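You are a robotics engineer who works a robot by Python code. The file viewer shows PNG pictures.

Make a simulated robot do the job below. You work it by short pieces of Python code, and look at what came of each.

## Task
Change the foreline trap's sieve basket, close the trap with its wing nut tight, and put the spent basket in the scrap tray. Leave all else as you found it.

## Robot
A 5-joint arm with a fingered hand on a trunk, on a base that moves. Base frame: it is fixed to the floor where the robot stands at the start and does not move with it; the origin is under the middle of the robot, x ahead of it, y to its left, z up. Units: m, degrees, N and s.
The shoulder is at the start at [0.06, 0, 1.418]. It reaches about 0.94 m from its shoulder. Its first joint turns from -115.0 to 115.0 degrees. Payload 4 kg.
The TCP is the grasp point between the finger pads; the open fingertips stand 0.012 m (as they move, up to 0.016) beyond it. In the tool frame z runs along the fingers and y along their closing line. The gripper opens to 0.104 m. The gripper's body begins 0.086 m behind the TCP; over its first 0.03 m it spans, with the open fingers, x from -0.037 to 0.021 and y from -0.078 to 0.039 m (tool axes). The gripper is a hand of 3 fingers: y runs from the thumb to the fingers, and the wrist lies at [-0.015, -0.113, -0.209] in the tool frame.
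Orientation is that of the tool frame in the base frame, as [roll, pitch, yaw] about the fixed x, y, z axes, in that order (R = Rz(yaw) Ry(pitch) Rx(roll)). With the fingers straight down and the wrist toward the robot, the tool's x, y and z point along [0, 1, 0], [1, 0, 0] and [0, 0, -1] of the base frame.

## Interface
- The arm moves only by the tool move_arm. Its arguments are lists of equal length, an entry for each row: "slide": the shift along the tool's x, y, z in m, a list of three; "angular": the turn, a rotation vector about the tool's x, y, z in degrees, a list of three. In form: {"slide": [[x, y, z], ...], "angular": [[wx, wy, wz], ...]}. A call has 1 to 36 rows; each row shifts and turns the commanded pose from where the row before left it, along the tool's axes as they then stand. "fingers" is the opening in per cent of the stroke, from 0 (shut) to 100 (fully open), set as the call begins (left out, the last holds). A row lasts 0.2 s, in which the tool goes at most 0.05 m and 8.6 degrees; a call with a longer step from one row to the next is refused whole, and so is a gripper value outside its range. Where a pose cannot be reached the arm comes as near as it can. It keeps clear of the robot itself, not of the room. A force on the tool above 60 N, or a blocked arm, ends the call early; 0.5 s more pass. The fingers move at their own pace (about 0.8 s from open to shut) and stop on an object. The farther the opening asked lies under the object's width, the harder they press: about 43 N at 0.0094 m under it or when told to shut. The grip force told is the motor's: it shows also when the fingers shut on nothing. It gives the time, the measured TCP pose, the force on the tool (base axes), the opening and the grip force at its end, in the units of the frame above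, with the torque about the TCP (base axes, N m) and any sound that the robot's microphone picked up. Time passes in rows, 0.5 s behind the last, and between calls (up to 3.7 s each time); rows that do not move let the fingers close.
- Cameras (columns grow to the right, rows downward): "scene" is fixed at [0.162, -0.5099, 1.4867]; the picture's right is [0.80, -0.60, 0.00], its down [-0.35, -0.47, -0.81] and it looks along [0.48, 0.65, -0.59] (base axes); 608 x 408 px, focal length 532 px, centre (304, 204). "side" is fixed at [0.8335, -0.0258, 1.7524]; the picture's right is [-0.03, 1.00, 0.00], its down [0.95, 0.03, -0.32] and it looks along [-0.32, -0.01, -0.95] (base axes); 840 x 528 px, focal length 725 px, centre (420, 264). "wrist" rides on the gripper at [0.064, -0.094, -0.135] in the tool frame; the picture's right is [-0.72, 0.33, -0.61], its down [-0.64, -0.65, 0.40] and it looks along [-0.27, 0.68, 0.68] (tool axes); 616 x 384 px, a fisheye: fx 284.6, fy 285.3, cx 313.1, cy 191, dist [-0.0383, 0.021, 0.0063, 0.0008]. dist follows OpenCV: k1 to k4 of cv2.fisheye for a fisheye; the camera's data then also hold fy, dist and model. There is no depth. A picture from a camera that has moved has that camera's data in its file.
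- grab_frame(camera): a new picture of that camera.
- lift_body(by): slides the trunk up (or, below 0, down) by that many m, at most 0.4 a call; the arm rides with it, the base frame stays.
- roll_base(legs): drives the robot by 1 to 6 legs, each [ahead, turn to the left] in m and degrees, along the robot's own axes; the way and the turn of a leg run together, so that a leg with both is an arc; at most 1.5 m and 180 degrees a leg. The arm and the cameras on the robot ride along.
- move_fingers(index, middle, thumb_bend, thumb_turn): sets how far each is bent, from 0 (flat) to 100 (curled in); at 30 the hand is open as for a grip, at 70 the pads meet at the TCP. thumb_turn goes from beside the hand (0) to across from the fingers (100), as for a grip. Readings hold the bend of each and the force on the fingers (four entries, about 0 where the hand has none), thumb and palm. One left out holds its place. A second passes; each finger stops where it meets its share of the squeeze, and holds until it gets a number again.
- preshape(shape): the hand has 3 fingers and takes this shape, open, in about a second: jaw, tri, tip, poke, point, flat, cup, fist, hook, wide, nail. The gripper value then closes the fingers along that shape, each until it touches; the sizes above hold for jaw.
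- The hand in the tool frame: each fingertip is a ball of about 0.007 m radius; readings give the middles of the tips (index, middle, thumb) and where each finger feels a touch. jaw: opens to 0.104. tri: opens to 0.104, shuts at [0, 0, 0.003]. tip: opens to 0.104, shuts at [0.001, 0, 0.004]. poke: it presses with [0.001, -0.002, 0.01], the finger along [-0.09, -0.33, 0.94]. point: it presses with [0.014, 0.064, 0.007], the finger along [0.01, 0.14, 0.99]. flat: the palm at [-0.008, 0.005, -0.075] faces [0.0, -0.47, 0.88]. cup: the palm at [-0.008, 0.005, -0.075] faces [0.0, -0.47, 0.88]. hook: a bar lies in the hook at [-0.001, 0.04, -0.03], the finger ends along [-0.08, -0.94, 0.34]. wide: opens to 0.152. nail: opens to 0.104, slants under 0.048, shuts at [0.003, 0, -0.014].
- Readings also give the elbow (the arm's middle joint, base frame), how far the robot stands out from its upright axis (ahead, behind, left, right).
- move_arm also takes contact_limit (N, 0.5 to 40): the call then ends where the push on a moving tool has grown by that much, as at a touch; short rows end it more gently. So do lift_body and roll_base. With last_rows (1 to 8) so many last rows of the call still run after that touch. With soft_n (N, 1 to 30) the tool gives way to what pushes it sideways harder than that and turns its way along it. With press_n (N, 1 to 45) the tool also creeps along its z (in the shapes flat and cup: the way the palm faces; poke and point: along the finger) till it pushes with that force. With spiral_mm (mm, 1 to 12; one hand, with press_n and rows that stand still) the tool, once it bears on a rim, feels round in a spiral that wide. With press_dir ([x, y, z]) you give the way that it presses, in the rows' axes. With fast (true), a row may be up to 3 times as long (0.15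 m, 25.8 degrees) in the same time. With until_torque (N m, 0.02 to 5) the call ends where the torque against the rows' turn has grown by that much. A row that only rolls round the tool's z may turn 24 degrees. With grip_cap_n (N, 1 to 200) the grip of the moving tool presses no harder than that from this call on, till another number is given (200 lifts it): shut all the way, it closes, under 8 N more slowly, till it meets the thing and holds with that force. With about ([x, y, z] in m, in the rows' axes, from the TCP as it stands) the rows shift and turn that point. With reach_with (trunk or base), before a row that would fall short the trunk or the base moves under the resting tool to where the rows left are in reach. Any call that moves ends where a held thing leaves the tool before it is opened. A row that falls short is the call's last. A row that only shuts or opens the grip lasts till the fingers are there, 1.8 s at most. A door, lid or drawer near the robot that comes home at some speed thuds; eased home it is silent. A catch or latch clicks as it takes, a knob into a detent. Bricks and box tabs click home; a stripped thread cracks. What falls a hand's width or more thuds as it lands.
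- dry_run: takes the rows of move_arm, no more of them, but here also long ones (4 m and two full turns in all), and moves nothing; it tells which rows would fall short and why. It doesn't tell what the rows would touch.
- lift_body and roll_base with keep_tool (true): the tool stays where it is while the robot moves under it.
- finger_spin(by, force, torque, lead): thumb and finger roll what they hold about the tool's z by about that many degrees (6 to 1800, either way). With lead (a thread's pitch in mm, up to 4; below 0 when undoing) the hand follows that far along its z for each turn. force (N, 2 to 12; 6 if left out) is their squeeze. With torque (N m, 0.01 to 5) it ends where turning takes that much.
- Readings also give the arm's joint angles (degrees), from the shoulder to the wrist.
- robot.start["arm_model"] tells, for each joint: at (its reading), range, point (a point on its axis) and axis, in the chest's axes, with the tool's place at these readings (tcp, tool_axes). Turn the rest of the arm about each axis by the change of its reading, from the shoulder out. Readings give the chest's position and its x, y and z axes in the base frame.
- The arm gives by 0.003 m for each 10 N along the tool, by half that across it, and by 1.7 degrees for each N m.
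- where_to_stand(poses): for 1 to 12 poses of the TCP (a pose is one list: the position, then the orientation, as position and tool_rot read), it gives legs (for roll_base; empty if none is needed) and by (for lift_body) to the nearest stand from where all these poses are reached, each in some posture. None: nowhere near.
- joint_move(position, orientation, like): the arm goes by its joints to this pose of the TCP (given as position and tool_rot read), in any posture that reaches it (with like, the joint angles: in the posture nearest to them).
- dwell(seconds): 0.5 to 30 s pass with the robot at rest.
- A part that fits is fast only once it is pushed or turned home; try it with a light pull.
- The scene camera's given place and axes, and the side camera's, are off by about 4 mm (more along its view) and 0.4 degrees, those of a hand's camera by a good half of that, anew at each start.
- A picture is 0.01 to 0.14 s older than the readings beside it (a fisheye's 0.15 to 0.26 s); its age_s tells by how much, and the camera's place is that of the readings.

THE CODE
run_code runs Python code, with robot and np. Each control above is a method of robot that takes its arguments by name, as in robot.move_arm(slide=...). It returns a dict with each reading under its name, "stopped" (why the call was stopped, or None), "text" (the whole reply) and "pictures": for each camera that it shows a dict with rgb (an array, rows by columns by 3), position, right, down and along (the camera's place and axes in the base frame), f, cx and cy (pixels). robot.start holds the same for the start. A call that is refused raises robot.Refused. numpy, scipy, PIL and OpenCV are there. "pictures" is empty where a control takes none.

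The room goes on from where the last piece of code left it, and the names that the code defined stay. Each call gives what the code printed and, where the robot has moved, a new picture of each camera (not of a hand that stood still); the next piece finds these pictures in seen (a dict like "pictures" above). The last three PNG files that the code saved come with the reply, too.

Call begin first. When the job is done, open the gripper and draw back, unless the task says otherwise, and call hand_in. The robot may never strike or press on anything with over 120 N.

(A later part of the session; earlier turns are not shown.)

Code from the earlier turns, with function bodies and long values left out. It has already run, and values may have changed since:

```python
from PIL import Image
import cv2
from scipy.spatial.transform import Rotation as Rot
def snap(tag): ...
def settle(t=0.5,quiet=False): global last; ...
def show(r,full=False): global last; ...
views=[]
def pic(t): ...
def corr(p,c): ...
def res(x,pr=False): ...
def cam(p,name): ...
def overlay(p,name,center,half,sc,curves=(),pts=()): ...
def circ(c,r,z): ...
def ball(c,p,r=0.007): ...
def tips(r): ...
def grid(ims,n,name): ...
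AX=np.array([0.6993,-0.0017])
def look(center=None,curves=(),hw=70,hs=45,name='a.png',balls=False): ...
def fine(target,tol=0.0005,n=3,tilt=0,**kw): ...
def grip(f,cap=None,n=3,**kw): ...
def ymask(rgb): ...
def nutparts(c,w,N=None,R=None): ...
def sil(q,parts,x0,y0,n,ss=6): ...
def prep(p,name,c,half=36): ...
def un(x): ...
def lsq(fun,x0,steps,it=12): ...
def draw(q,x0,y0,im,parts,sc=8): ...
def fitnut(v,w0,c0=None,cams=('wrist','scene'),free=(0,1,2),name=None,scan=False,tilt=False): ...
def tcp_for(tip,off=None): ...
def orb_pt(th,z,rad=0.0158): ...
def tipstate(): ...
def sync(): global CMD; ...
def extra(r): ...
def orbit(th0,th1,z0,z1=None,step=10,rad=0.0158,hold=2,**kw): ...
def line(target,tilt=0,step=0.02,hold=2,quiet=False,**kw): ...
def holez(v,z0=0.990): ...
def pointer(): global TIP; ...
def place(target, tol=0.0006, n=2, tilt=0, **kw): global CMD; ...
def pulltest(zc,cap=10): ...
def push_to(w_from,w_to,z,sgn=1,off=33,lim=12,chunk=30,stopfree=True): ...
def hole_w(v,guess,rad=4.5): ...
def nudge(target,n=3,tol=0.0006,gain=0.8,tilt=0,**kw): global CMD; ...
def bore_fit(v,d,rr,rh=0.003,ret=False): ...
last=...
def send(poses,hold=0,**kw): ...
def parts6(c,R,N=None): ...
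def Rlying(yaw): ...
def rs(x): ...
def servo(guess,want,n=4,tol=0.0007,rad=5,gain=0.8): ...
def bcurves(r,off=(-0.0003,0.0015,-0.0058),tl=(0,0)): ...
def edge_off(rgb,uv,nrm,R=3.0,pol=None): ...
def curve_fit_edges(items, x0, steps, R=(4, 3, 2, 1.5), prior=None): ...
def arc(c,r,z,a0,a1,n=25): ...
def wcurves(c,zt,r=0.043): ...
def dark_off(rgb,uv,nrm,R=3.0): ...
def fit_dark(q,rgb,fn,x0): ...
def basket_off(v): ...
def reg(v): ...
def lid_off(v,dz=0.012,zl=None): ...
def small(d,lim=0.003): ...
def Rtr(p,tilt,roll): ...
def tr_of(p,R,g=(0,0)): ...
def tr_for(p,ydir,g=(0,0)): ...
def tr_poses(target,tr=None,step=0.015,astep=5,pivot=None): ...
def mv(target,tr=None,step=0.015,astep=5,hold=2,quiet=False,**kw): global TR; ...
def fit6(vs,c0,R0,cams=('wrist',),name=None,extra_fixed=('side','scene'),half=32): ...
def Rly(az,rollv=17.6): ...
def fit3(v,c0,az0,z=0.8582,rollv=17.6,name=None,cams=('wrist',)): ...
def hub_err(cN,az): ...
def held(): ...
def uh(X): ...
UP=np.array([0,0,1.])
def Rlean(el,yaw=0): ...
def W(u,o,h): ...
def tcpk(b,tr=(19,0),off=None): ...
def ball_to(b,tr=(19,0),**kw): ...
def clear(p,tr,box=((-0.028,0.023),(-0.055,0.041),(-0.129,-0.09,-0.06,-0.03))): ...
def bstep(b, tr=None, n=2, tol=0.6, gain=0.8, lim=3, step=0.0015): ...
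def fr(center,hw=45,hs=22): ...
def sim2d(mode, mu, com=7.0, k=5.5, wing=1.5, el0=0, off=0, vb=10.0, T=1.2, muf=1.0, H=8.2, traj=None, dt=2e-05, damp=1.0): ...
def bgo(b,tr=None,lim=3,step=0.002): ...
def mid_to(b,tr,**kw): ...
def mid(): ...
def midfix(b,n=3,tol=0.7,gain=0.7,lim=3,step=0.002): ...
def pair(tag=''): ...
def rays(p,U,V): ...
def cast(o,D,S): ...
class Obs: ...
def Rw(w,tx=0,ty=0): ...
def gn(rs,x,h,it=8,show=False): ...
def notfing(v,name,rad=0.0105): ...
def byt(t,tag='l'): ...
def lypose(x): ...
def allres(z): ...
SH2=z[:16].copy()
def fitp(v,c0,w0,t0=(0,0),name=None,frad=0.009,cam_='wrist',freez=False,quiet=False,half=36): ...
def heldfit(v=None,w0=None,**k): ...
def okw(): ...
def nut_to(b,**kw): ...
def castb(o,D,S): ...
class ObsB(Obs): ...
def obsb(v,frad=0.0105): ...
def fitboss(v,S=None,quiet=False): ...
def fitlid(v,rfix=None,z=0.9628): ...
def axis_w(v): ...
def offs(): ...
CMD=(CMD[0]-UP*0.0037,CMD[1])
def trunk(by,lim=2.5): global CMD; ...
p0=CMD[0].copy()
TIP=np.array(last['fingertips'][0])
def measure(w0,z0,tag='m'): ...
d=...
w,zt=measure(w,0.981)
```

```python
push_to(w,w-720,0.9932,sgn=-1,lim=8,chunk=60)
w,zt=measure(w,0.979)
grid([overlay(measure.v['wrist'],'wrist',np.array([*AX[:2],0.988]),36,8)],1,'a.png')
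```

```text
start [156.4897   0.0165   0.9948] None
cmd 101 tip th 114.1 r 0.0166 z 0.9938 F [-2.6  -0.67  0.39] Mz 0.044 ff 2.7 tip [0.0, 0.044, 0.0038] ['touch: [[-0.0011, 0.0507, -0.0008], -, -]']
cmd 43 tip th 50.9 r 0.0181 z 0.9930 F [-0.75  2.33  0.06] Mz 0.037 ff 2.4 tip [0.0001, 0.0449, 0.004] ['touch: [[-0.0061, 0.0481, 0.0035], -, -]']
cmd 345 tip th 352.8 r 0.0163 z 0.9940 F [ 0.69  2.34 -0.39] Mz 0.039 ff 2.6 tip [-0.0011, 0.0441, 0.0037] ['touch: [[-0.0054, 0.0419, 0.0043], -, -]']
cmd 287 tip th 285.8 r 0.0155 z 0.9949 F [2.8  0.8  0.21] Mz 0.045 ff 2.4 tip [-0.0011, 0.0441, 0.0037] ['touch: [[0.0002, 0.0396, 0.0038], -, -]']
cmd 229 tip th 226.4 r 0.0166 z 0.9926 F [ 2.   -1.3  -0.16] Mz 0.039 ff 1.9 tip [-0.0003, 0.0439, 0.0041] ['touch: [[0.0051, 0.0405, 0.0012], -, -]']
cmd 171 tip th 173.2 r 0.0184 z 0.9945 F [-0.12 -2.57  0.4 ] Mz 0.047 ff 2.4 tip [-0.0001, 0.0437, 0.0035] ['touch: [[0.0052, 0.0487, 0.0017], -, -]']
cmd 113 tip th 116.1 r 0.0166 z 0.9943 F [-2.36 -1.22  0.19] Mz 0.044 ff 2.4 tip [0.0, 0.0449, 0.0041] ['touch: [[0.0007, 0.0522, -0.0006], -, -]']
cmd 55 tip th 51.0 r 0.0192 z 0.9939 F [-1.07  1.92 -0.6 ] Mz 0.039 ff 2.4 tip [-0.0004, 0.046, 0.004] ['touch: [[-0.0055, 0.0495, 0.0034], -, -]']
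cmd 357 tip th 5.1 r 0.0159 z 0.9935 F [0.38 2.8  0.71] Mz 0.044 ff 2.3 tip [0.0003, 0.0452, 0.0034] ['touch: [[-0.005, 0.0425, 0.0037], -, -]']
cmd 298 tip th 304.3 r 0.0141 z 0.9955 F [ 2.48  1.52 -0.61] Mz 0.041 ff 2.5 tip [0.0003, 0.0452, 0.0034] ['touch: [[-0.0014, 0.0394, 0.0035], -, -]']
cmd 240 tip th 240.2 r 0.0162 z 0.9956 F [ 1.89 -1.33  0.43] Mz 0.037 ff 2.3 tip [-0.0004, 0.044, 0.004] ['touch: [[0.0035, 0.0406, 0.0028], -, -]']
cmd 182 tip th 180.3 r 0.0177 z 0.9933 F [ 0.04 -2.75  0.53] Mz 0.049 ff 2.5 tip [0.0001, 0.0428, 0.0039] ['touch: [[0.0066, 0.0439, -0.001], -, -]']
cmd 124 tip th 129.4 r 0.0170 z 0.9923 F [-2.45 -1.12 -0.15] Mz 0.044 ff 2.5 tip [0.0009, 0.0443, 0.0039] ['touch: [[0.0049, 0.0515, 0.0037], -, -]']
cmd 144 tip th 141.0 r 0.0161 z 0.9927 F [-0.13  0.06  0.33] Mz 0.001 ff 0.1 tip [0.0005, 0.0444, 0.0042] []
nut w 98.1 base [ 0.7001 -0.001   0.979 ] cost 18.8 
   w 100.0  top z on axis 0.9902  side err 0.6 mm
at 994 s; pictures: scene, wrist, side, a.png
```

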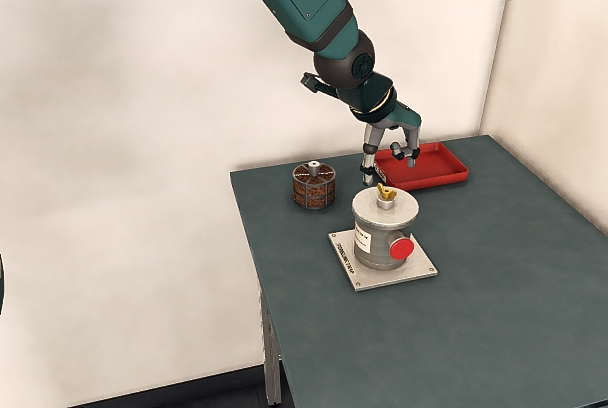

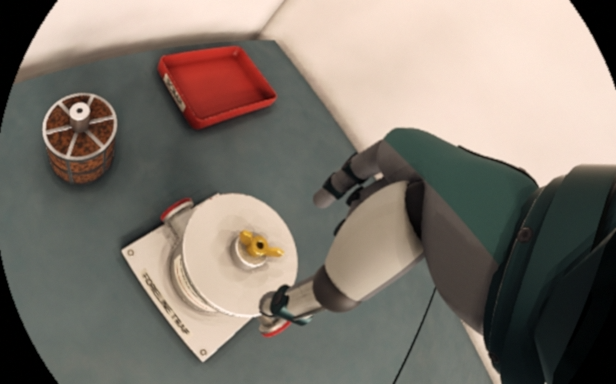

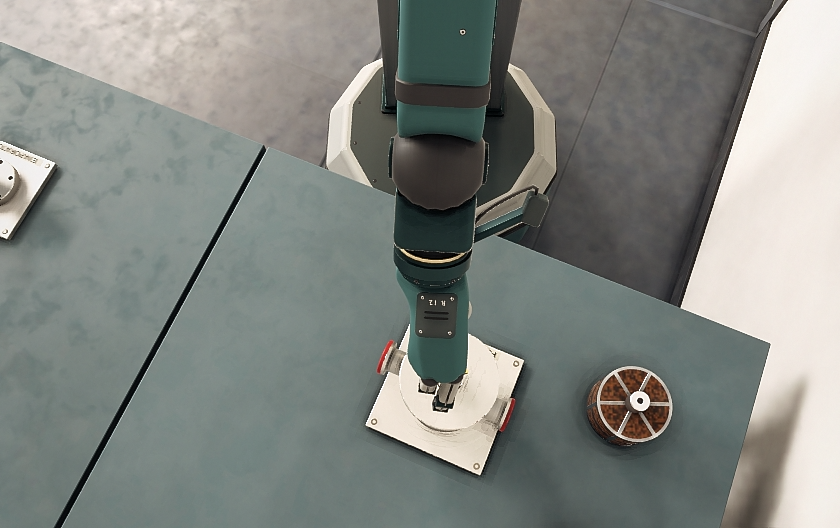

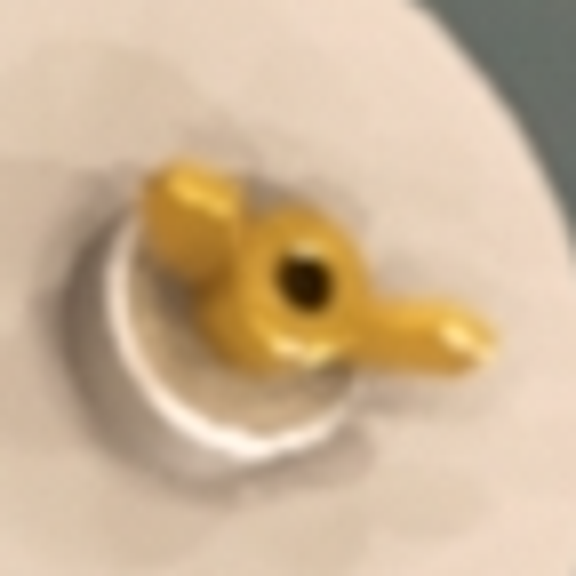

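```python
z=0.9917;th=w+68
p=orb_pt(th,z);line([p[0],p[1],p[2]+0.022],quiet=True);line(p,step=0.008,contact_limit=3,quiet=True);print('start',np.round(tipstate(),4),last['stopped'])
def Mz():
    F=np.array(last.get('mean force',last['wrist_force']));d=tips(last)[0][:2]-AX[:2];return d[0]*F[1]-d[1]*F[0]
log=[]
for i in range(24):
    st=45 if i<4 else 20
    r=orbit(th,th-st,z,step=7.5 if i<4 else 5,hold=3,contact_limit=6);th-=st;log.append((th,Mz()))
    if r['stopped'] or Mz()>0.085: break
print(th)
```

```text
start [164.9028   0.0168   0.9917] None
cmd 123 tip th 126.5 r 0.0171 z 0.9917 F [-1.91 -0.59  0.62] Mz 0.032 ff 2.3 tip [0.0, 0.044, 0.0043] ['touch: [[0.0027, 0.0507, 0.0023], -, -]']
cmd 78 tip th 79.3 r 0.0182 z 0.9929 F [-2.26  0.79 -0.4 ] Mz 0.043 ff 1.8 tip [-0.0003, 0.0462, 0.0038] ['touch: [[-0.0036, 0.0531, 0.0017], -, -]']
cmd 33 tip th 45.7 r 0.0173 z 0.9918 F [-1.51  2.52 -0.23] Mz 0.049 ff 2.4 tip [-0.0001, 0.0447, 0.0044] ['touch: [[-0.0063, 0.046, 0.003], -, -]']
cmd 348 tip th 5.4 r 0.0158 z 0.9913 F [0.7  3.07 0.09] Mz 0.047 ff 2.8 tip [-0.0001, 0.0447, 0.0044] ['touch: [[-0.0054, 0.0418, 0.004], -, -]']
cmd 328 tip th 335.4 r 0.0153 z 0.9932 F [1.58 1.91 0.37] Mz 0.037 ff 2.8 tip [-0.0001, 0.0447, 0.0044] ['touch: [[-0.0026, 0.0406, 0.0041], -, -]']
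cmd 308 tip th 313.4 r 0.0151 z 0.9928 F [2.06 1.45 0.24] Mz 0.038 ff 2.5 tip [-0.0005, 0.0439, 0.0036] ['touch: [[-0.0004, 0.0382, 0.0035], -, -]']
cmd 288 tip th 295.2 r 0.0154 z 0.9923 F [2.8  0.93 0.03] Mz 0.045 ff 2.6 tip [-0.0005, 0.0439, 0.0036] ['touch: [[0.0, 0.0377, 0.0039], -, -]']
cmd 268 tip th 273.1 r 0.0157 z 0.9931 F [ 2.39 -0.2  -0.3 ] Mz 0.037 ff 2.5 tip [0.0002, 0.0456, 0.0041] ['touch: [[0.0018, 0.0404, 0.004], -, -]']
cmd 248 tip th 252.4 r 0.0150 z 0.9929 F [ 2.07 -1.23 -0.39] Mz 0.035 ff 2.2 tip [0.0002, 0.0445, 0.0041] ['touch: [[0.0037, 0.0398, 0.0028], -, -]']
cmd 228 tip th 231.1 r 0.0155 z 0.9921 F [ 1.81 -1.56 -0.45] Mz 0.037 ff 2.5 tip [0.0002, 0.0445, 0.0041] ['touch: [[0.005, 0.0423, 0.0022], -, -]']
cmd 208 tip th 210.3 r 0.0157 z 0.9924 F [ 1.23 -2.34 -0.22] Mz 0.041 ff 2.4 tip [0.0002, 0.0445, 0.0041] ['touch: [[0.0065, 0.0425, 0.0013], -, -]']
cmd 188 tip th 193.0 r 0.0172 z 0.9916 F [ 0.78 -2.55 -0.22] Mz 0.046 ff 2.5 tip [0.0002, 0.0445, 0.0041] ['touch: [[0.0061, 0.0452, 0.0004], -, -]']
cmd 168 tip th 173.7 r 0.0162 z 0.9919 F [-0.17 -3.33  1.04] Mz 0.054 ff 3.3 tip [-0.0001, 0.0446, 0.0046] ['touch: [[0.0052, 0.05, 0.0018], -, -]']
cmd 148 tip th 154.6 r 0.0174 z 0.9916 F [-1.62 -2.79 -0.08] Mz 0.056 ff 3.0 tip [0.0002, 0.0438, 0.0041] ['touch: [[0.0038, 0.0529, 0.0044], -, -]']
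cmd 128 tip th 136.3 r 0.0179 z 0.9920 F [-2.76 -2.13  0.44] Mz 0.062 ff 3.4 tip [0.0002, 0.0438, 0.0041] ['touch: [[0.0041, 0.0517, 0.0037], -, -]']
cmd 108 tip th 114.6 r 0.0168 z 0.9909 F [-4.48 -1.17  0.86] Mz 0.076 ff 4.8 tip [0.0002, 0.0438, 0.0041] ['touch: [[-0.0019, 0.0517, -0.0007], -, -]']
cmd 88 tip th 110.6 r 0.0148 z 0.9926 F [-7.51 -0.9   0.09] Mz 0.109 ff 7.6 tip [-0.0008, 0.0425, 0.0036] ['touch: [[-0.0035, 0.0505, 0.0028], -, -]']
-272.037636336657
at 1029 s; pictures: scene, wrist, side
```

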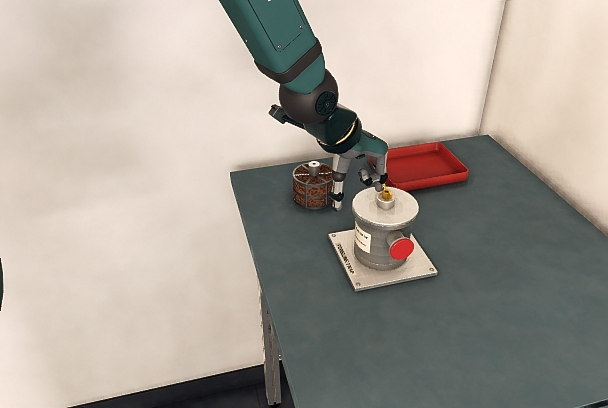

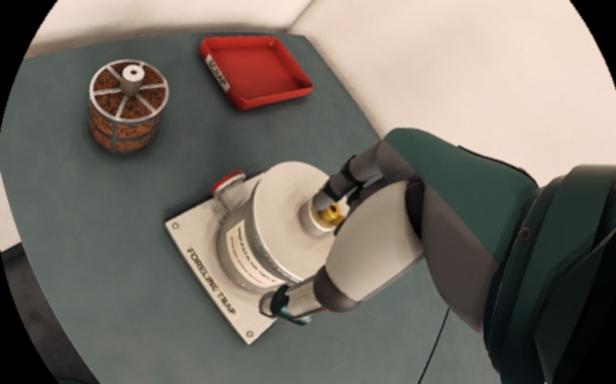

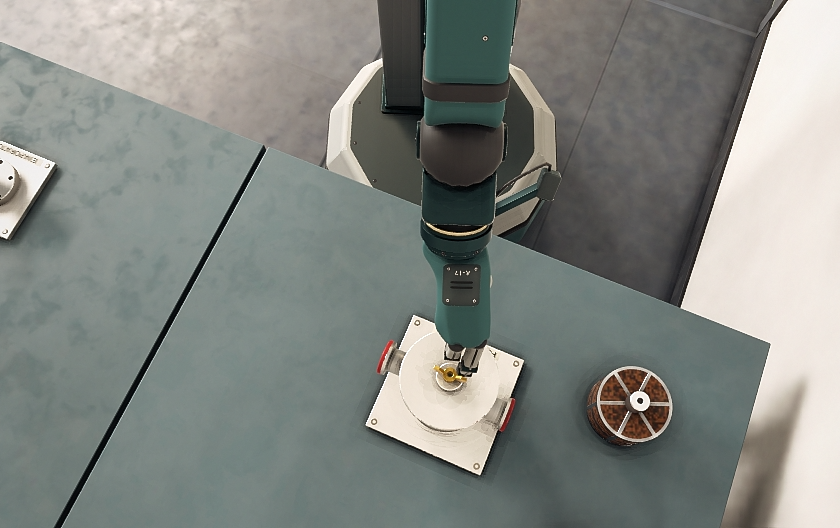

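```python
def sidew(w0=70):
    v=snap('w');c,R,w=fitp(v,[*AX[:2],0.978],w0,cam_='side',frad=0.008,quiet=True,half=24);print('    side w %.1f'%w,c.round(4));pics.append(overlay(v['side'],'side',np.array([*AX[:2],0.99]),28,6));return w
pics=[];sidew()
print('ref',fitp(views[3],[*AX[:2],0.978],69,cam_='side',quiet=True,half=24)[2],fitp(views[4],[*AX[:2],0.978],69,cam_='side',quiet=True,half=24)[2])
for i in range(3):
    r=orbit(th,th-9,z,step=3,hold=4,contact_limit=6);th-=9;sidew()
    if r['stopped'] or Mz()>0.19: break
grid(pics,4,'a.png')
```

```text
side w 70.2 [ 0.6991 -0.0017  0.978 ]
ref 69.18872016783429 69.43454227375214
cmd 79 tip th 104.6 r 0.0147 z 0.9917 F [-10.83  -1.33   0.32] Mz 0.159 ff 10.9 tip [-0.0004, 0.0437, 0.0042] ['touch: [[-0.0044, 0.0505, 0.0027], -, -]']
    side w 59.2 [ 0.6993 -0.0011  0.978 ]
cmd 70 tip th 97.5 r 0.0139 z 0.9920 F [-13.45  -1.43   2.29] Mz 0.188 ff 14.6 tip [-0.0003, 0.043, 0.004] ['touch: [[-0.0037, 0.0495, 0.0044], -, -]']
    side w 55.3 [ 0.6992 -0.0011  0.978 ]
   !! ["stopped in row 7: the force on the tool changed by as much as was asked; the commanded pose now lies on the row's line, as far along as the tool got"]
cmd 61 tip th 42.9 r 0.0247 z 0.9947 F [-14.62   0.56   2.07] Mz 0.256 ff 6.3 tip [0.0008, 0.0558, 0.0015] ['touch: [[-0.0035, 0.0543, 0.0018], -, -]', "stopped in row 7: the force on the tool changed by as much as was asked; the commanded pose now lies on the row's line, as far along as the tool got"]
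    side w 71.2 [ 0.6994 -0.0013  0.978 ]
at 1034 s; pictures: scene, wrist, side, a.png
```

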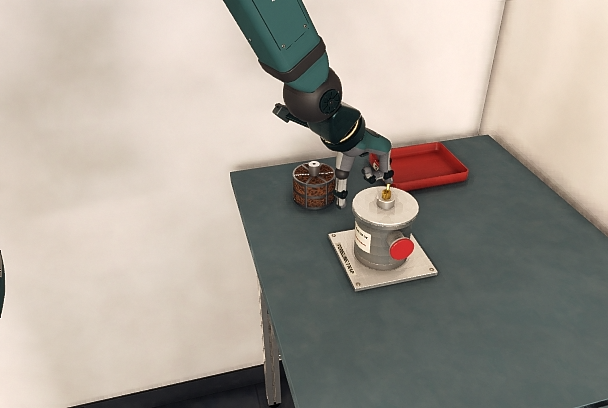

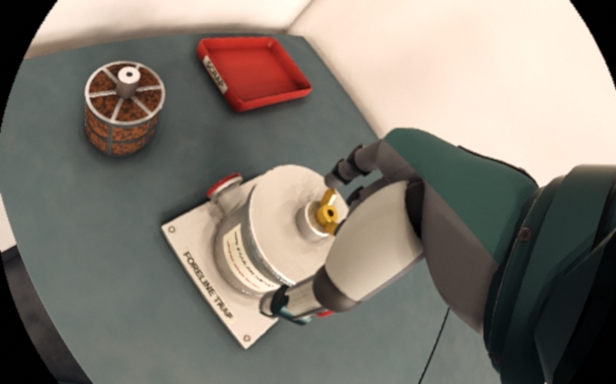

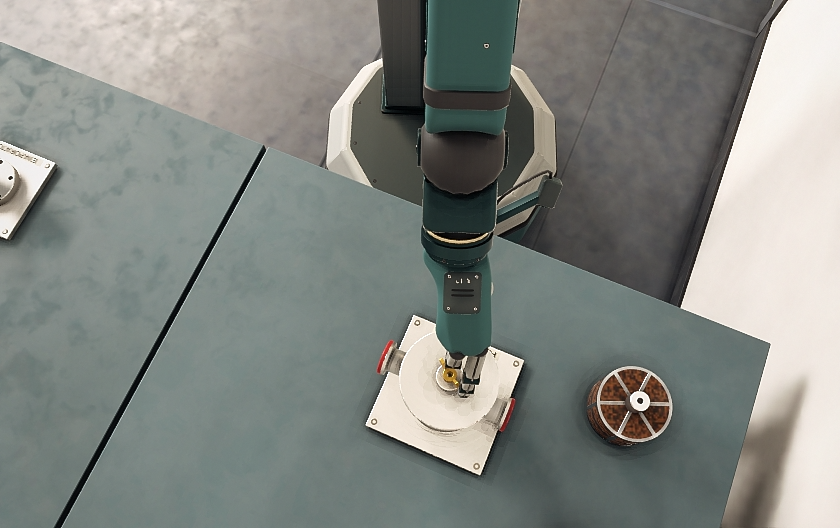

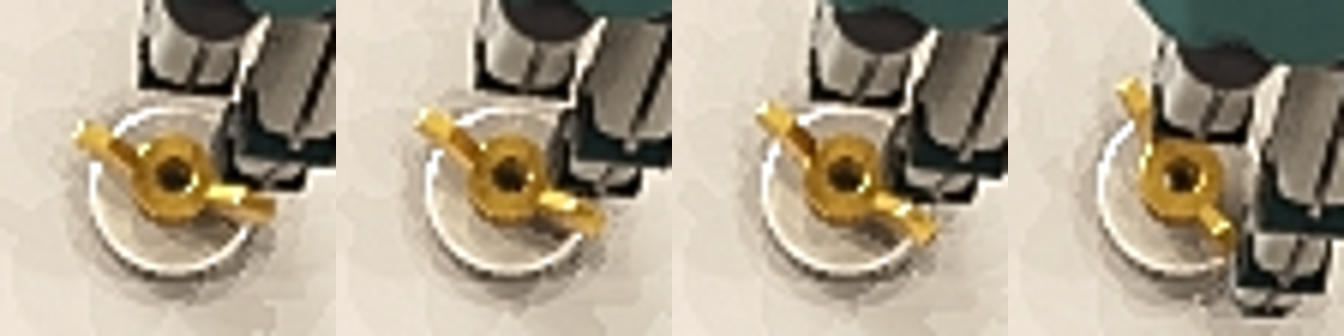

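```python
print(last['text'])
settle(0.7);print(tipstate())
mv(CMD[0]+[-0.002,0.008,0.002],step=0.003,hold=3)
mv(CMD[0]+[0,0,0.03],step=0.006,hold=3)
grip(72,cap=200,n=4)
w,zt=measure(36,0.978)
line([0.66,-0.06,1.06],quiet=True,hold=3);settle(0.5,quiet=True);pics=[];sidew(w)
grid([overlay(measure.v['wrist'],'wrist',np.array([*AX[:2],0.988]),36,8),overlay(views[-1]['scene'],'scene',np.array([*AX[:2],0.98]),36,8)],2,'a.png')
```

```text
t: 1034.3
position: [0.6616, 0.0143, 0.9959]
tool_rot: [179.7, 0.0, 90.0]
wrist_force: [5.3, 2.7, 1.7]
mean force: [-14.62, 0.56, 2.07]
ft_torque: [-0.02, -0.05, 0.23]
opening: 0.079
grasp_force: 0.0
shape: tip
bend: [33.0, 93.0, 42.0, 98.0]
finger forces: [6.3, 0.0, 0.0, 0.1, 0.1, 0.0]
fingertips: [[0.0008, 0.0558, 0.0015], [-0.0088, -0.0023, -0.0474], [-0.0004, -0.0451, 0.0022]]
touch: [[-0.0035, 0.0543, 0.0018], -, -]
joint angles: [0.1, 49.4, 0.0, 101.9, 0.0, -8.7, -0.1]
elbow: [0.3411, -0.0018, 1.4974]
joints allow a turn about the tool's z of: [0.0, 0.0]
trunk travel left (down, up): [-0.82, 0.17]
robot x, y, heading: [-0.0007, -0.001, 0.2]
stands out: [0.725, 0.286, 0.326, 0.326]
chest position: [0.0018, 0.0003, 1.3063]
chest axes: [[1.0, 0.0, -0.0013], [0.0, 1.0, -0.0005], [0.0013, 0.0005, 1.0]]
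stopped in row 7: the force on the tool changed by as much as was asked; the commanded pose now lies on the row's line, as far along as the tool got
t 1035.0 pos [0.6567, 0.0134, 0.9958] rot [180.0, 0.1, 90.0] F [-0.1, 0.4, 0.1] T [-0.01, 0.0, 0.02] open 0.0763 g 0.0 ff [0.5, 0.0, 0.1, 0.0, 0.0, 0.0] STOP: None
   > mean force: [-0.04, 0.47, 0.33]
   > touch: [[-0.0059, 0.044, 0.0072], -, -]
(np.float64(85.59913651322411), np.float64(0.01563842819938583), np.float64(0.9913991340373987))
Traceback (most recent call last):
  File "code65", line 15, in tr_poses
    p0=CMD[0];t=np.array(target,float);tr0=tr_of(*CMD,g=TR);tr1=tr0 if tr is None else np.array(tr,float)
                                           ~~~~~^^^^^^^^^^^
  File "code65", line 10, in tr_of
    f=least_squares(lambda x:Rot.from_matrix(Rtr(p,*x).T@R).as_rotvec(),g);return f.x
  File "code65", line 10, in <lambda>
    f=least_squares(lambda x:Rot.from_matrix(Rtr(p,*x).T@R).as_rotvec(),g);return f.x
                                             ~~~^^^^^^
  File "code65", line 6, in Rtr
    sh=shoulder();d=np.array(p[:2])-sh[:2];lat=(L@WT)[1]
                                                ~^~~
ValueError: matmul: Input operand 1 has a mismatch in its core dimension 0, with gufunc signature (n?,k),(k,m?)->(n?,m?) (size 1 is different from 3)
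at 1035 s; pictures: scene, wrist, side
```

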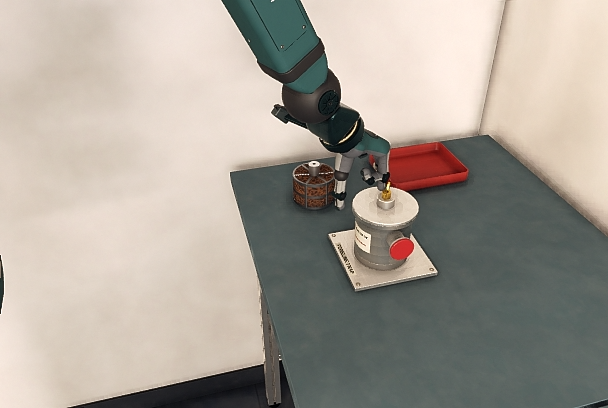

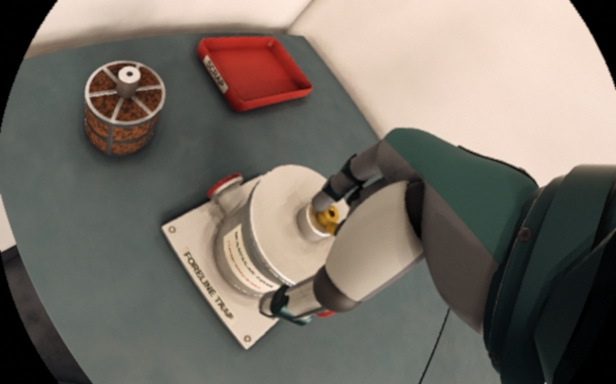

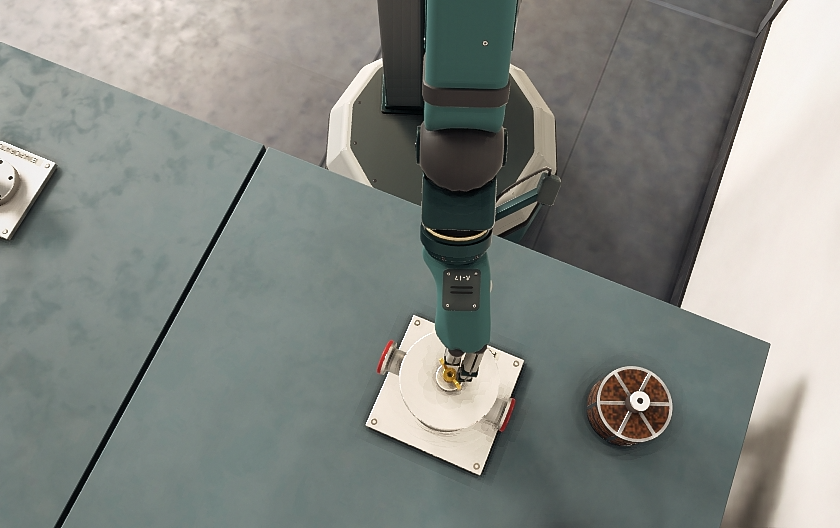

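```python
WT=np.array([-0.015,-0.113,-0.209]);print(CMD[0],last['position']);sync();TR=np.array([0.,0.])
p=CMD[0]
line(p+[-0.003,0.004,0.001],step=0.002,hold=3)
line(CMD[0]+[0,0,0.03],step=0.006,hold=3,contact_limit=4)
grip(72,cap=200,n=4)
w,zt=measure(45,0.978)
line([0.66,-0.06,1.06],quiet=True,hold=3);settle(0.5,quiet=True);pics=[];sidew(w)
grid([overlay(measure.v['wrist'],'wrist',np.array([*AX[:2],0.988]),36,8),overlay(views[-1]['scene'],'scene',np.array([*AX[:2],0.98]),36,8),overlay(views[-1]['side'],'side',np.array([*AX[:2],0.98]),36,8)],3,'a.png')
Image.open('a.png').resize((1440,480)).save('a.png')
```

```text
[0.6616 0.0143 0.9959] [0.6567, 0.0134, 0.9958]
t 1036.3 pos [0.6529, 0.0167, 0.9961] rot [179.8, -0.1, 90.0] F [-0.6, -0.6, -0.2] T [0.0, 0.0, 0.01] open 0.074 g 0.2 ff [0.1, 0.1, 0.1, 0.0, 0.0, 0.0] STOP: None
   > mean force: [0.02, -0.03, -0.11]
t 1038.3 pos [0.6553, 0.015, 1.0263] rot [179.8, -0.1, 90.0] F [0.5, -1.0, -0.7] T [-0.01, -0.03, -0.02] open 0.074 g 0.0 ff [0.0, 0.0, 0.0, 0.0, 0.0, 0.1] STOP: None
   > mean force: [-0.16, -0.02, 0.25]
t 1039.2 pos [0.6553, 0.0151, 1.0263] rot [179.8, -0.1, 90.0] F [-0.3, 0.3, -0.1] T [-0.01, 0.05, 0.0] open 0.074 g 0.0 ff [0.0, 0.0, 0.0, 0.0, 0.0, 0.1] STOP: None
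   > mean force: [-0.23, 0.12, 0.16]
   tips [[0.0001, 0.0448, 0.004], [-0.0088, -0.0023, -0.0474], [-0.0004, -0.0451, 0.0022]] [41.0, 93.0, 41.0, 99.0]
nut w 34.8 base [ 0.7005 -0.0019  0.978 ] cost 51.7 
   w 32.3  top z on axis 0.9892  side err 0.9 mm
    side w 33.9 [ 0.6992 -0.0013  0.978 ]
at 1043 s; pictures: scene, wrist, side, a.png
```

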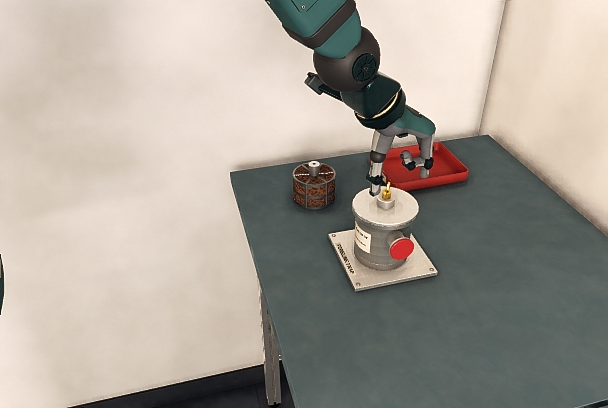

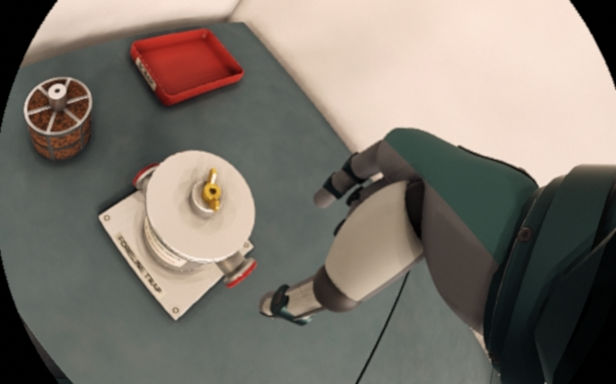

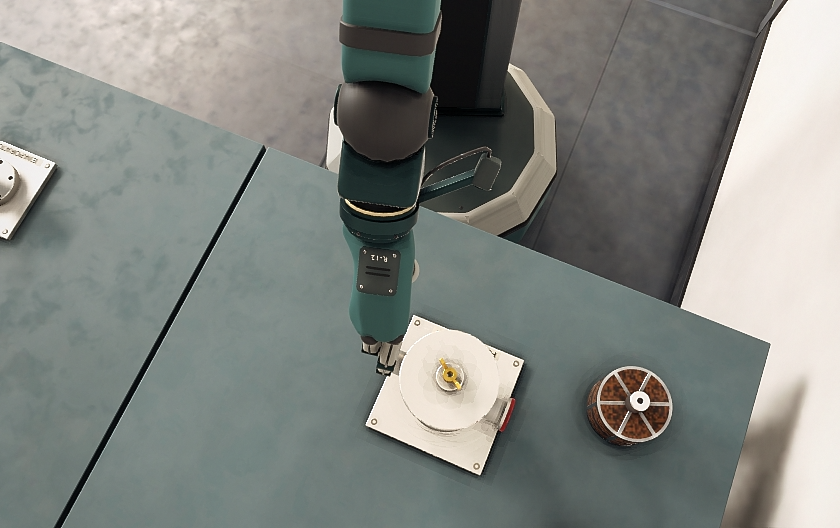

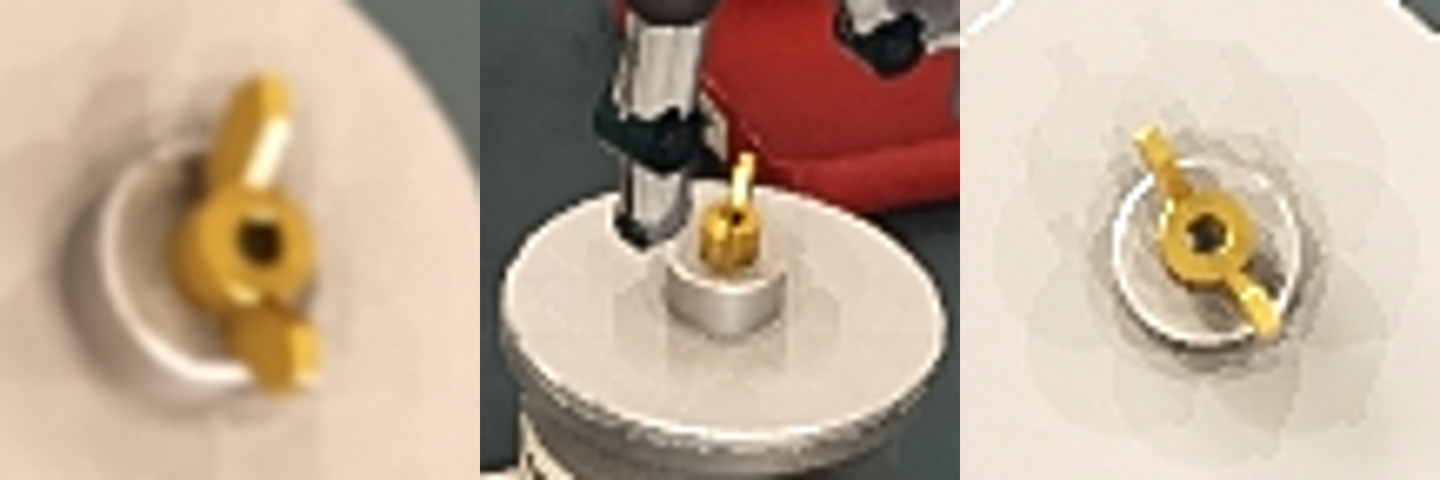

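```python
TIP=np.array(last['fingertips'][0]);pics=[]
wa=np.radians(213.7);er=np.array([np.cos(wa),np.sin(wa),0]);et=np.array([np.sin(wa),-np.cos(wa),0])  # et: clockwise
A3=np.array([*AX[:2],0.9912])
def wp(s,r=0.0148): return tcp_for(A3+er*r+et*s)
p=wp(-0.015);line(p+UP*0.025,quiet=True);line(p,step=0.006,contact_limit=3,quiet=True,hold=3);print(np.round(tipstate(),4),last['stopped']);sidew(34)
s=-0.015
for i in range(16):
    s+=0.003 if i<2 else 0.0012
    line(wp(s),step=0.0006,hold=4,quiet=True,contact_limit=8)
    F=np.array(last.get('mean force',last['wrist_force']));tc=[l for l in extra(last) if l.startswith('touch')]
    print('s %.1f'%(s*1000),'tip s %.1f r %.1f'%((tips(last)[0]-A3)@et*1000,(tips(last)[0]-A3)@er*1000),'Ft %.1f Fr %.1f Fz %.1f'%(-F@et,F@er,F[2]),'Mz %.3f'%Mz(),last['stopped'])
    if -F@et>2: ww=sidew(34)
    if last['stopped'] or -F@et>12 or (-F@et>2 and ww<26): break
grid(pics[-8:],4,'a.png')
```

```text
[-100.2033    0.0214    0.992 ] None
    side w 34.6 [ 0.6994 -0.001   0.978 ]
s -12.0 tip s -14.1 r 16.0 Ft -0.1 Fr -0.1 Fz -0.1 Mz 0.000 None
s -9.0 tip s -8.6 r 15.8 Ft -0.0 Fr 0.0 Fz 0.1 Mz -0.001 None
s -7.8 tip s -8.7 r 15.1 Ft -0.0 Fr -0.2 Fz 0.0 Mz 0.001 None
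s -6.6 tip s -7.6 r 16.5 Ft 0.5 Fr 0.0 Fz 0.2 Mz 0.009 None
s -5.4 tip s -7.3 r 14.7 Ft 0.5 Fr -0.3 Fz -0.2 Mz 0.009 None
s -4.2 tip s -7.7 r 16.9 Ft 1.7 Fr -0.2 Fz 0.0 Mz 0.030 None
s -3.0 tip s -5.9 r 16.8 Ft 3.6 Fr 0.2 Fz -0.1 Mz 0.059 None
    side w 34.2 [ 0.6993 -0.0017  0.978 ]
s -1.8 tip s -6.4 r 17.7 Ft 3.9 Fr 0.0 Fz 0.4 Mz 0.069 None
    side w 35.2 [ 0.6992 -0.0017  0.978 ]
s -0.6 tip s -4.6 r 16.8 Ft 6.2 Fr -1.1 Fz -2.1 Mz 0.109 None
    side w 33.9 [ 0.6992 -0.0016  0.978 ]
s 0.6 tip s -4.4 r 16.6 Ft 7.4 Fr -1.2 Fz -0.7 Mz 0.127 None
    side w 32.8 [ 0.6994 -0.0016  0.978 ]
s 1.8 tip s -4.3 r 16.5 Ft 7.8 Fr -1.0 Fz -1.8 Mz 0.134 None
    side w 31.6 [ 0.6995 -0.001   0.978 ]
s 3.0 tip s -2.3 r 19.3 Ft 9.1 Fr -0.8 Fz -0.6 Mz 0.178 None
    side w 27.5 [ 0.6998 -0.0002  0.978 ]
s 4.2 tip s -3.1 r 17.7 Ft 9.1 Fr -0.7 Fz -0.6 Mz 0.163 None
    side w 25.9 [ 0.6995 -0.0006  0.978 ]
at 1066 s; pictures: scene, wrist, side, a.png
```

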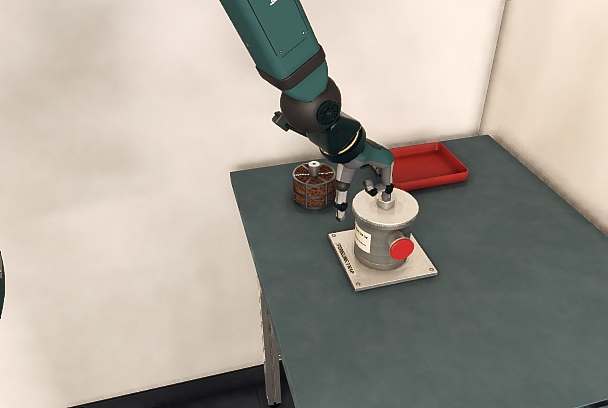

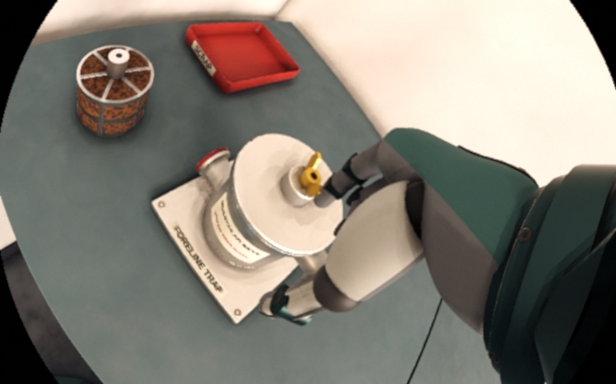

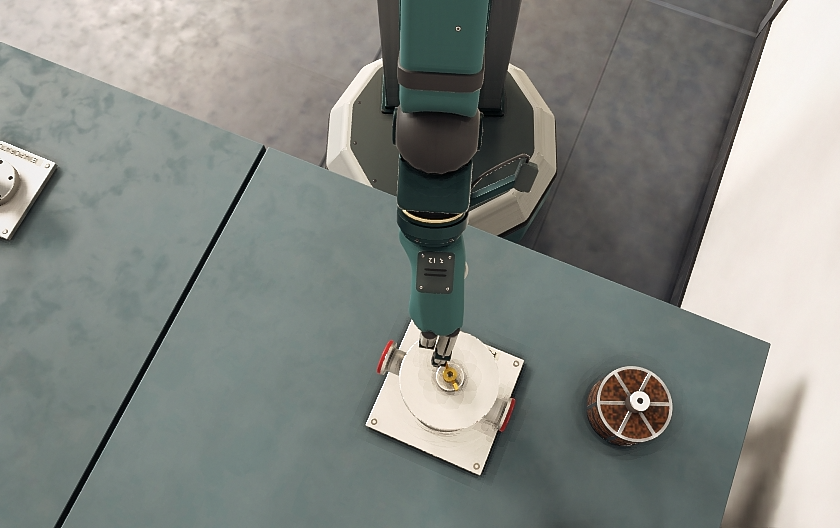

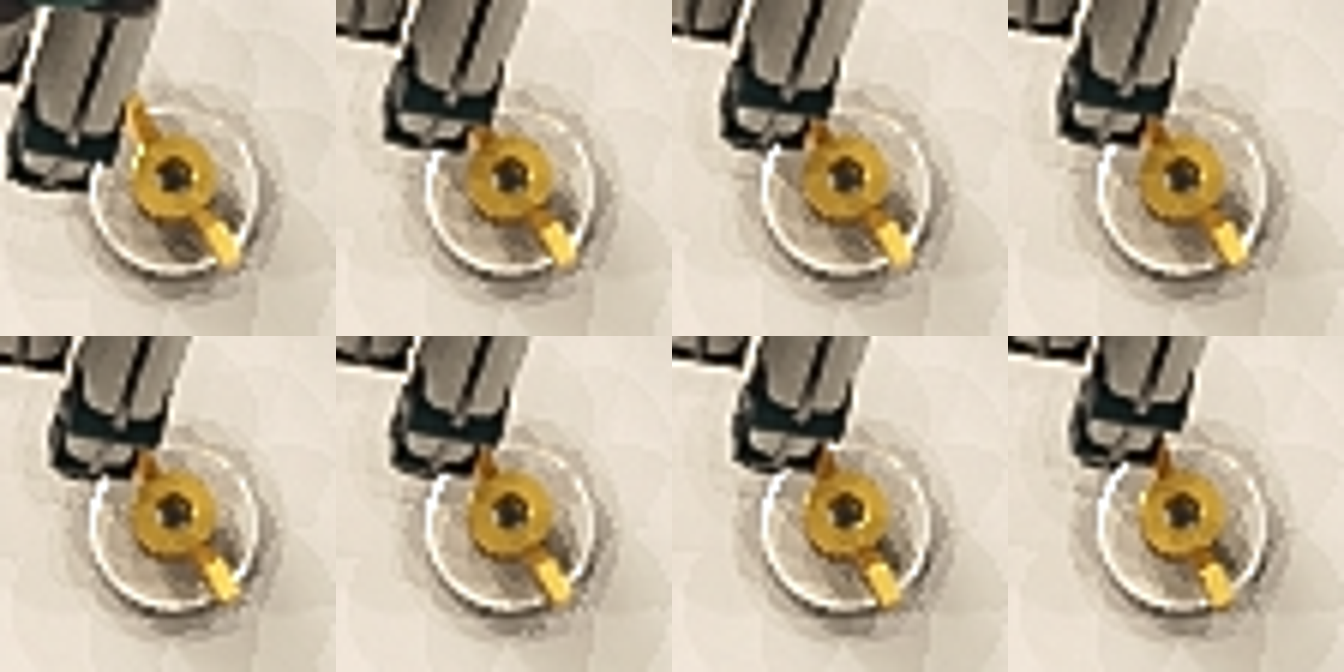

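```python
def torque(n=4):
    M=[];Fs=[];C=[]
    for i in range(n):
        settle(0.5,quiet=True);F=np.array(last['mean force']);d=np.array(last['position'][:2])-AX[:2]
        M.append(last['ft_torque'][2]+d[0]*F[1]-d[1]*F[0]);Fs.append(F)
        snd=[l for l in extra(last) if not l.startswith('touch')]
        if snd: print(snd)
    return np.mean(M),np.mean(Fs,0)
ww=25.9;pics=[];curve=[]
for i in range(8):
    wa=np.radians(180+ww);er=np.array([np.cos(wa),np.sin(wa),0]);et=np.array([np.sin(wa),-np.cos(wa),0])
    M,F=torque(3);t=tips(last)[0]-A3;r_=t@er;curve.append((ww,M))
    print('w %.1f M %.3f Mz %.3f'%(ww,M,Mz()),'Ft %.1f Fr %.1f Fz %.1f'%(-F@et,F@er,F[2]),'tip r %.1f s %.1f z %.1f'%(r_*1000,t@et*1000,t[2]*1000))
    if -F@et>15 or last['stopped']: break
    dr=np.clip((0.0155-r_)*0.5,-0.0008,0.0008)
    line(CMD[0]+et*0.0016+er*dr,step=0.0006,hold=3,quiet=True,contact_limit=8)
    if last['stopped']: break
    ww=sidew(ww-3)
grid(pics[-8:],4,'a.png')
```

```text
w 25.9 M 0.151 Mz 0.191 Ft 9.4 Fr -2.6 Fz -0.8 tip r 18.6 s -5.3 z -2.8
    side w 23.5 [ 0.6994 -0.0011  0.978 ]
w 23.5 M 0.143 Mz 0.167 Ft 9.6 Fr -0.4 Fz -0.5 tip r 17.1 s -5.5 z -1.3
    side w 20.1 [ 0.6993 -0.0015  0.978 ]
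w 20.1 M 0.166 Mz 0.175 Ft 10.6 Fr 0.2 Fz -0.9 tip r 17.0 s -4.5 z -0.7
    side w 16.6 [ 0.6992 -0.001   0.978 ]
w 16.6 M 0.201 Mz 0.209 Ft 12.0 Fr -0.2 Fz -0.4 tip r 17.3 s -3.3 z -1.0
    side w 12.0 [ 0.6992 -0.0015  0.978 ]
w 12.0 M 0.220 Mz 0.209 Ft 13.3 Fr 0.9 Fz 1.4 tip r 15.8 s -4.5 z -2.0
    side w -0.4 [ 0.7    -0.0026  0.978 ]
w -0.4 M 0.199 Mz 0.195 Ft 12.9 Fr -1.9 Fz -0.4 tip r 14.1 s -7.5 z -1.4
    side w -11.8 [ 0.7004 -0.0006  0.978 ]
w -11.8 M 0.189 Mz 0.219 Ft 13.3 Fr -5.0 Fz -0.6 tip r 13.3 s -7.9 z -2.2
    side w -15.1 [ 0.6994 -0.0016  0.978 ]
w -15.1 M 0.211 Mz 0.263 Ft 14.4 Fr -5.1 Fz -0.0 tip r 15.3 s -8.6 z -1.2
    side w -18.1 [ 0.6995 -0.0015  0.978 ]
at 1090 s; pictures: scene, wrist, side, a.png
```

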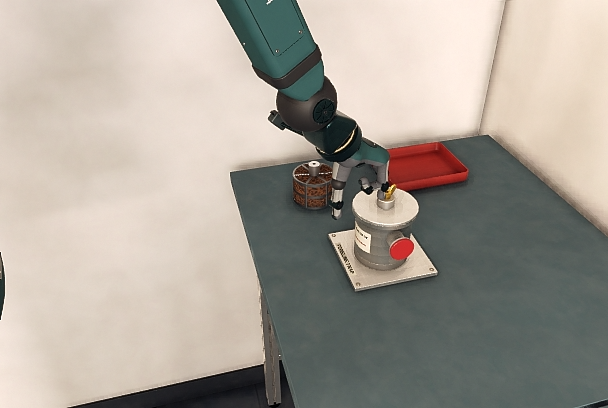

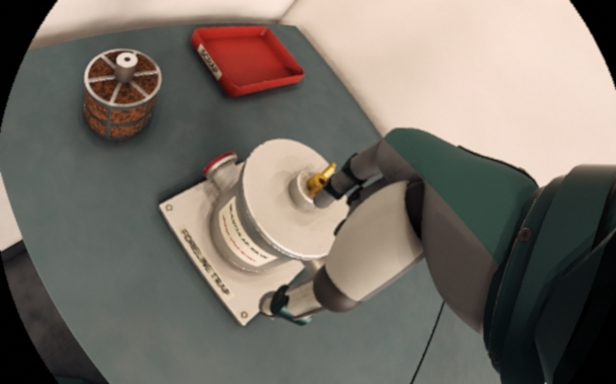

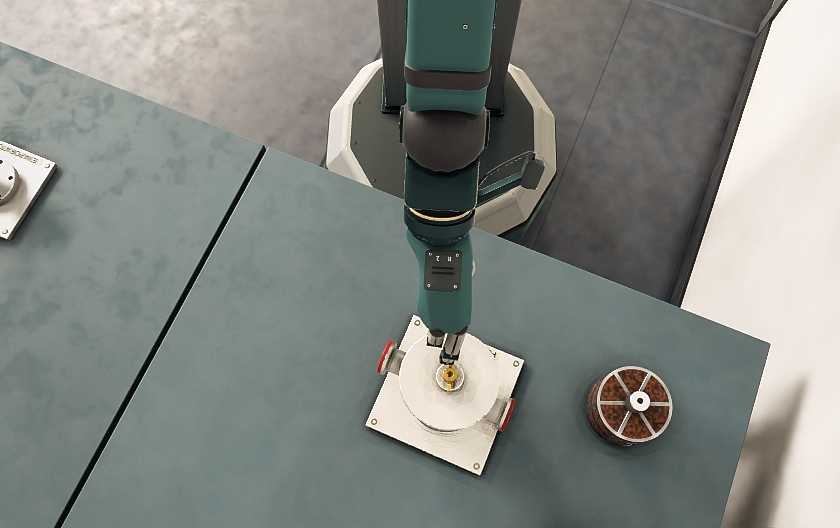

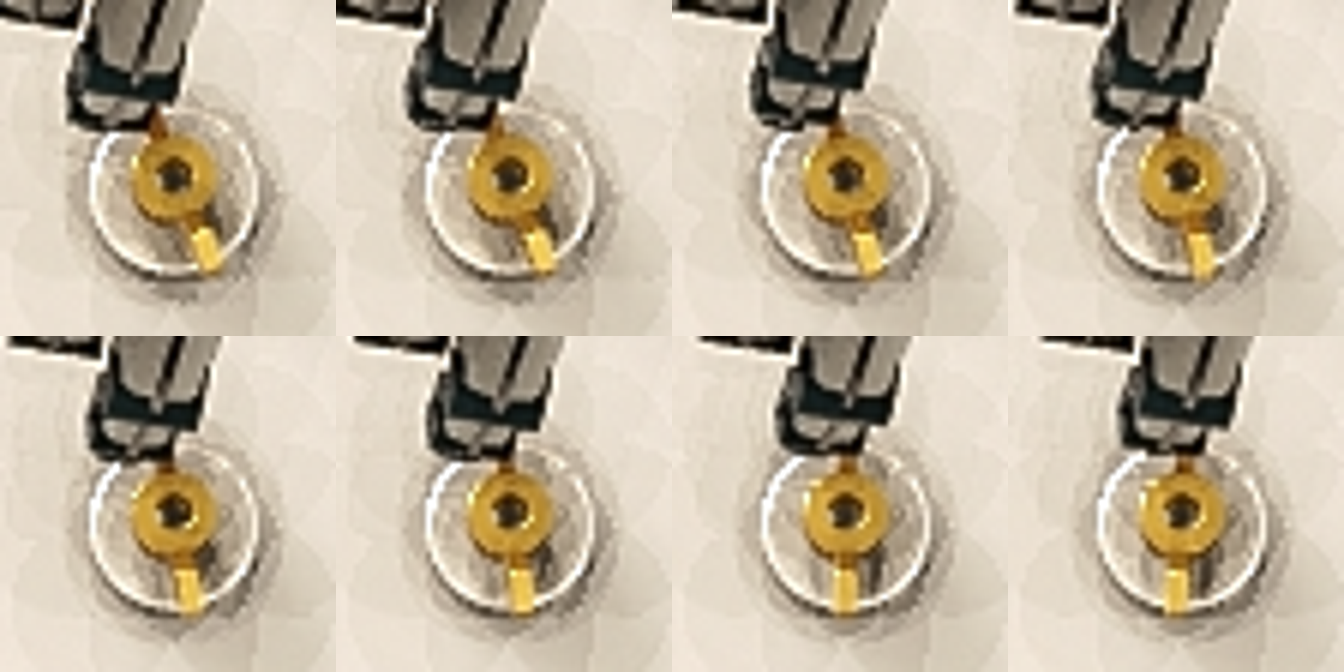

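```python
for i in range(6,15): 
    r_=views[i]['r'];print(i,r_['t'],r_['wrist_force'],r_['ft_torque'],r_['finger forces'])
def sidew(w0):
    v=snap('w');o=Obs(v,'side',np.array([*AX[:2],0.988]),24,keep=notfing(v,'side',0.008),sig=0.55)
    ps=lambda x:(np.r_[x[:2]/1000,0.978],Rw(x[2]));best=None
    o.setmask(*ps(np.array([699.3,-1.4,w0])),SH2);o.m=(cv2.dilate(o.m.astype(np.uint8),np.ones((5,5),np.uint8))>0)&o.keep
    cs=[(np.sum(o.res(*ps(np.array([699.3,-1.4,w0+d])),SH2)**2),d) for d in range(-20,21,4)]
    x,c_=gn(lambda x:o.res(*ps(x),SH2),np.array([699.3,-1.4,w0+min(cs)[1]]),np.array([0.3,0.3,1.5]))
    pics.append(overlay(v['side'],'side',np.array([*AX[:2],0.99]),28,6));sidew.x=x;return x[2]
pics=[];ww=sidew(-3);print(sidew.x)
def snug(n,wing=180,Mmax=0.36,ds=0.002):
    global ww
    for i in range(n):
        wa=np.radians(wing+ww);er=np.array([np.cos(wa),np.sin(wa),0]);et=np.array([np.sin(wa),-np.cos(wa),0])
        M,F=torque(3);t=tips(last)[0]-A3;r_=t@er;curve.append((ww,M))
        print('w %.1f M %.3f Mz %.3f'%(ww,M,Mz()),'Ft %.1f Fr %.1f Fz %.1f'%(-F@et,F@er,F[2]),'tip r %.1f s %.1f z %.1f'%(r_*1000,t@et*1000,t[2]*1000),'axis',sidew.x[:2].round(1),last['fingertips'][0])
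        if M>Mmax or -F@et>25: break
        dr=np.clip((0.0157-r_)*0.5,-0.0008,0.0008)
        line(CMD[0]+et*ds+er*dr,step=0.0007,hold=3,quiet=True,contact_limit=8)
        if last['stopped']: break
        ww=sidew(ww-3)
snug(6)
grid(pics[-8:],4,'a.png')
```

```text
6 24.7 [0.3, -0.6, -1.1] [-0.04, 0.0, 0.02] [0.0, 0.0, 0.0, 0.1, 0.0, 0.0]
7 27.6 [0.0, -0.2, 0.2] [-0.01, -0.01, 0.02] [0.0, 0.0, 0.0, 0.0, 0.0, 0.0]
8 31.1 [0.5, -0.2, -0.2] [0.02, 0.02, -0.01] [0.0, 0.0, 0.0, 0.0, 0.0, 0.0]
9 33.5 [4.0, 0.5, 0.2] [-0.02, -0.03, 0.0] [9.9, 0.1, 0.0, 0.0, 6.9, 0.0]
10 36.1 [1.3, -0.4, 0.3] [0.0, -0.05, -0.02] [11.0, 0.1, 0.1, 0.1, 9.5, 0.0]
11 41.1 [0.3, -0.5, -0.3] [0.01, 0.02, -0.01] [0.0, 0.0, 0.0, 0.1, 0.1, 0.0]
12 44.0 [-0.7, 0.5, 0.0] [0.02, 0.01, -0.04] [0.0, 0.0, 0.0, 0.0, 0.1, 0.1]
13 57.4 [1.6, 1.0, -0.5] [0.02, 0.02, 0.06] [2.4, 0.0, 0.0, 0.0, 0.1, 0.1]
14 71.8 [-0.1, -0.1, -0.5] [-0.01, -0.02, 0.02] [0.1, 0.1, 0.0, 0.1, 0.0, 0.1]
[699.189   -1.3606 -17.4171]
w -17.4 M 0.234 Mz 0.286 Ft 15.5 Fr -5.6 Fz 0.1 tip r 15.5 s -9.6 z 0.5 axis [699.2  -1.4] [-0.0007, 0.0434, 0.0041]
w -13.4 M 0.261 Mz 0.304 Ft 16.9 Fr -4.1 Fz -0.3 tip r 16.1 s -7.9 z 0.4 axis [699.3  -1.5] [-0.0007, 0.0434, 0.0041]
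w -17.8 M 0.237 Mz 0.314 Ft 18.5 Fr -3.3 Fz 0.8 tip r 15.1 s -8.7 z -0.2 axis [699.3  -1.5] [-0.0007, 0.0434, 0.0041]
w -19.7 M 0.287 Mz 0.312 Ft 19.2 Fr -4.5 Fz 0.2 tip r 15.0 s -6.5 z -0.8 axis [699.3  -1.5] [0.0007, 0.0452, 0.0041]
w -20.0 M 0.275 Mz 0.383 Ft 21.5 Fr -5.4 Fz 0.3 tip r 15.8 s -7.3 z -0.3 axis [699.3  -1.4] [0.0, 0.044, 0.0036]
w -23.4 M 0.291 Mz 0.398 Ft 23.7 Fr -5.6 Fz 0.6 tip r 15.0 s -8.1 z 0.2 axis [699.2  -1.4] [0.0, 0.044, 0.0036]
at 1108 s; pictures: scene, wrist, side, a.png
```

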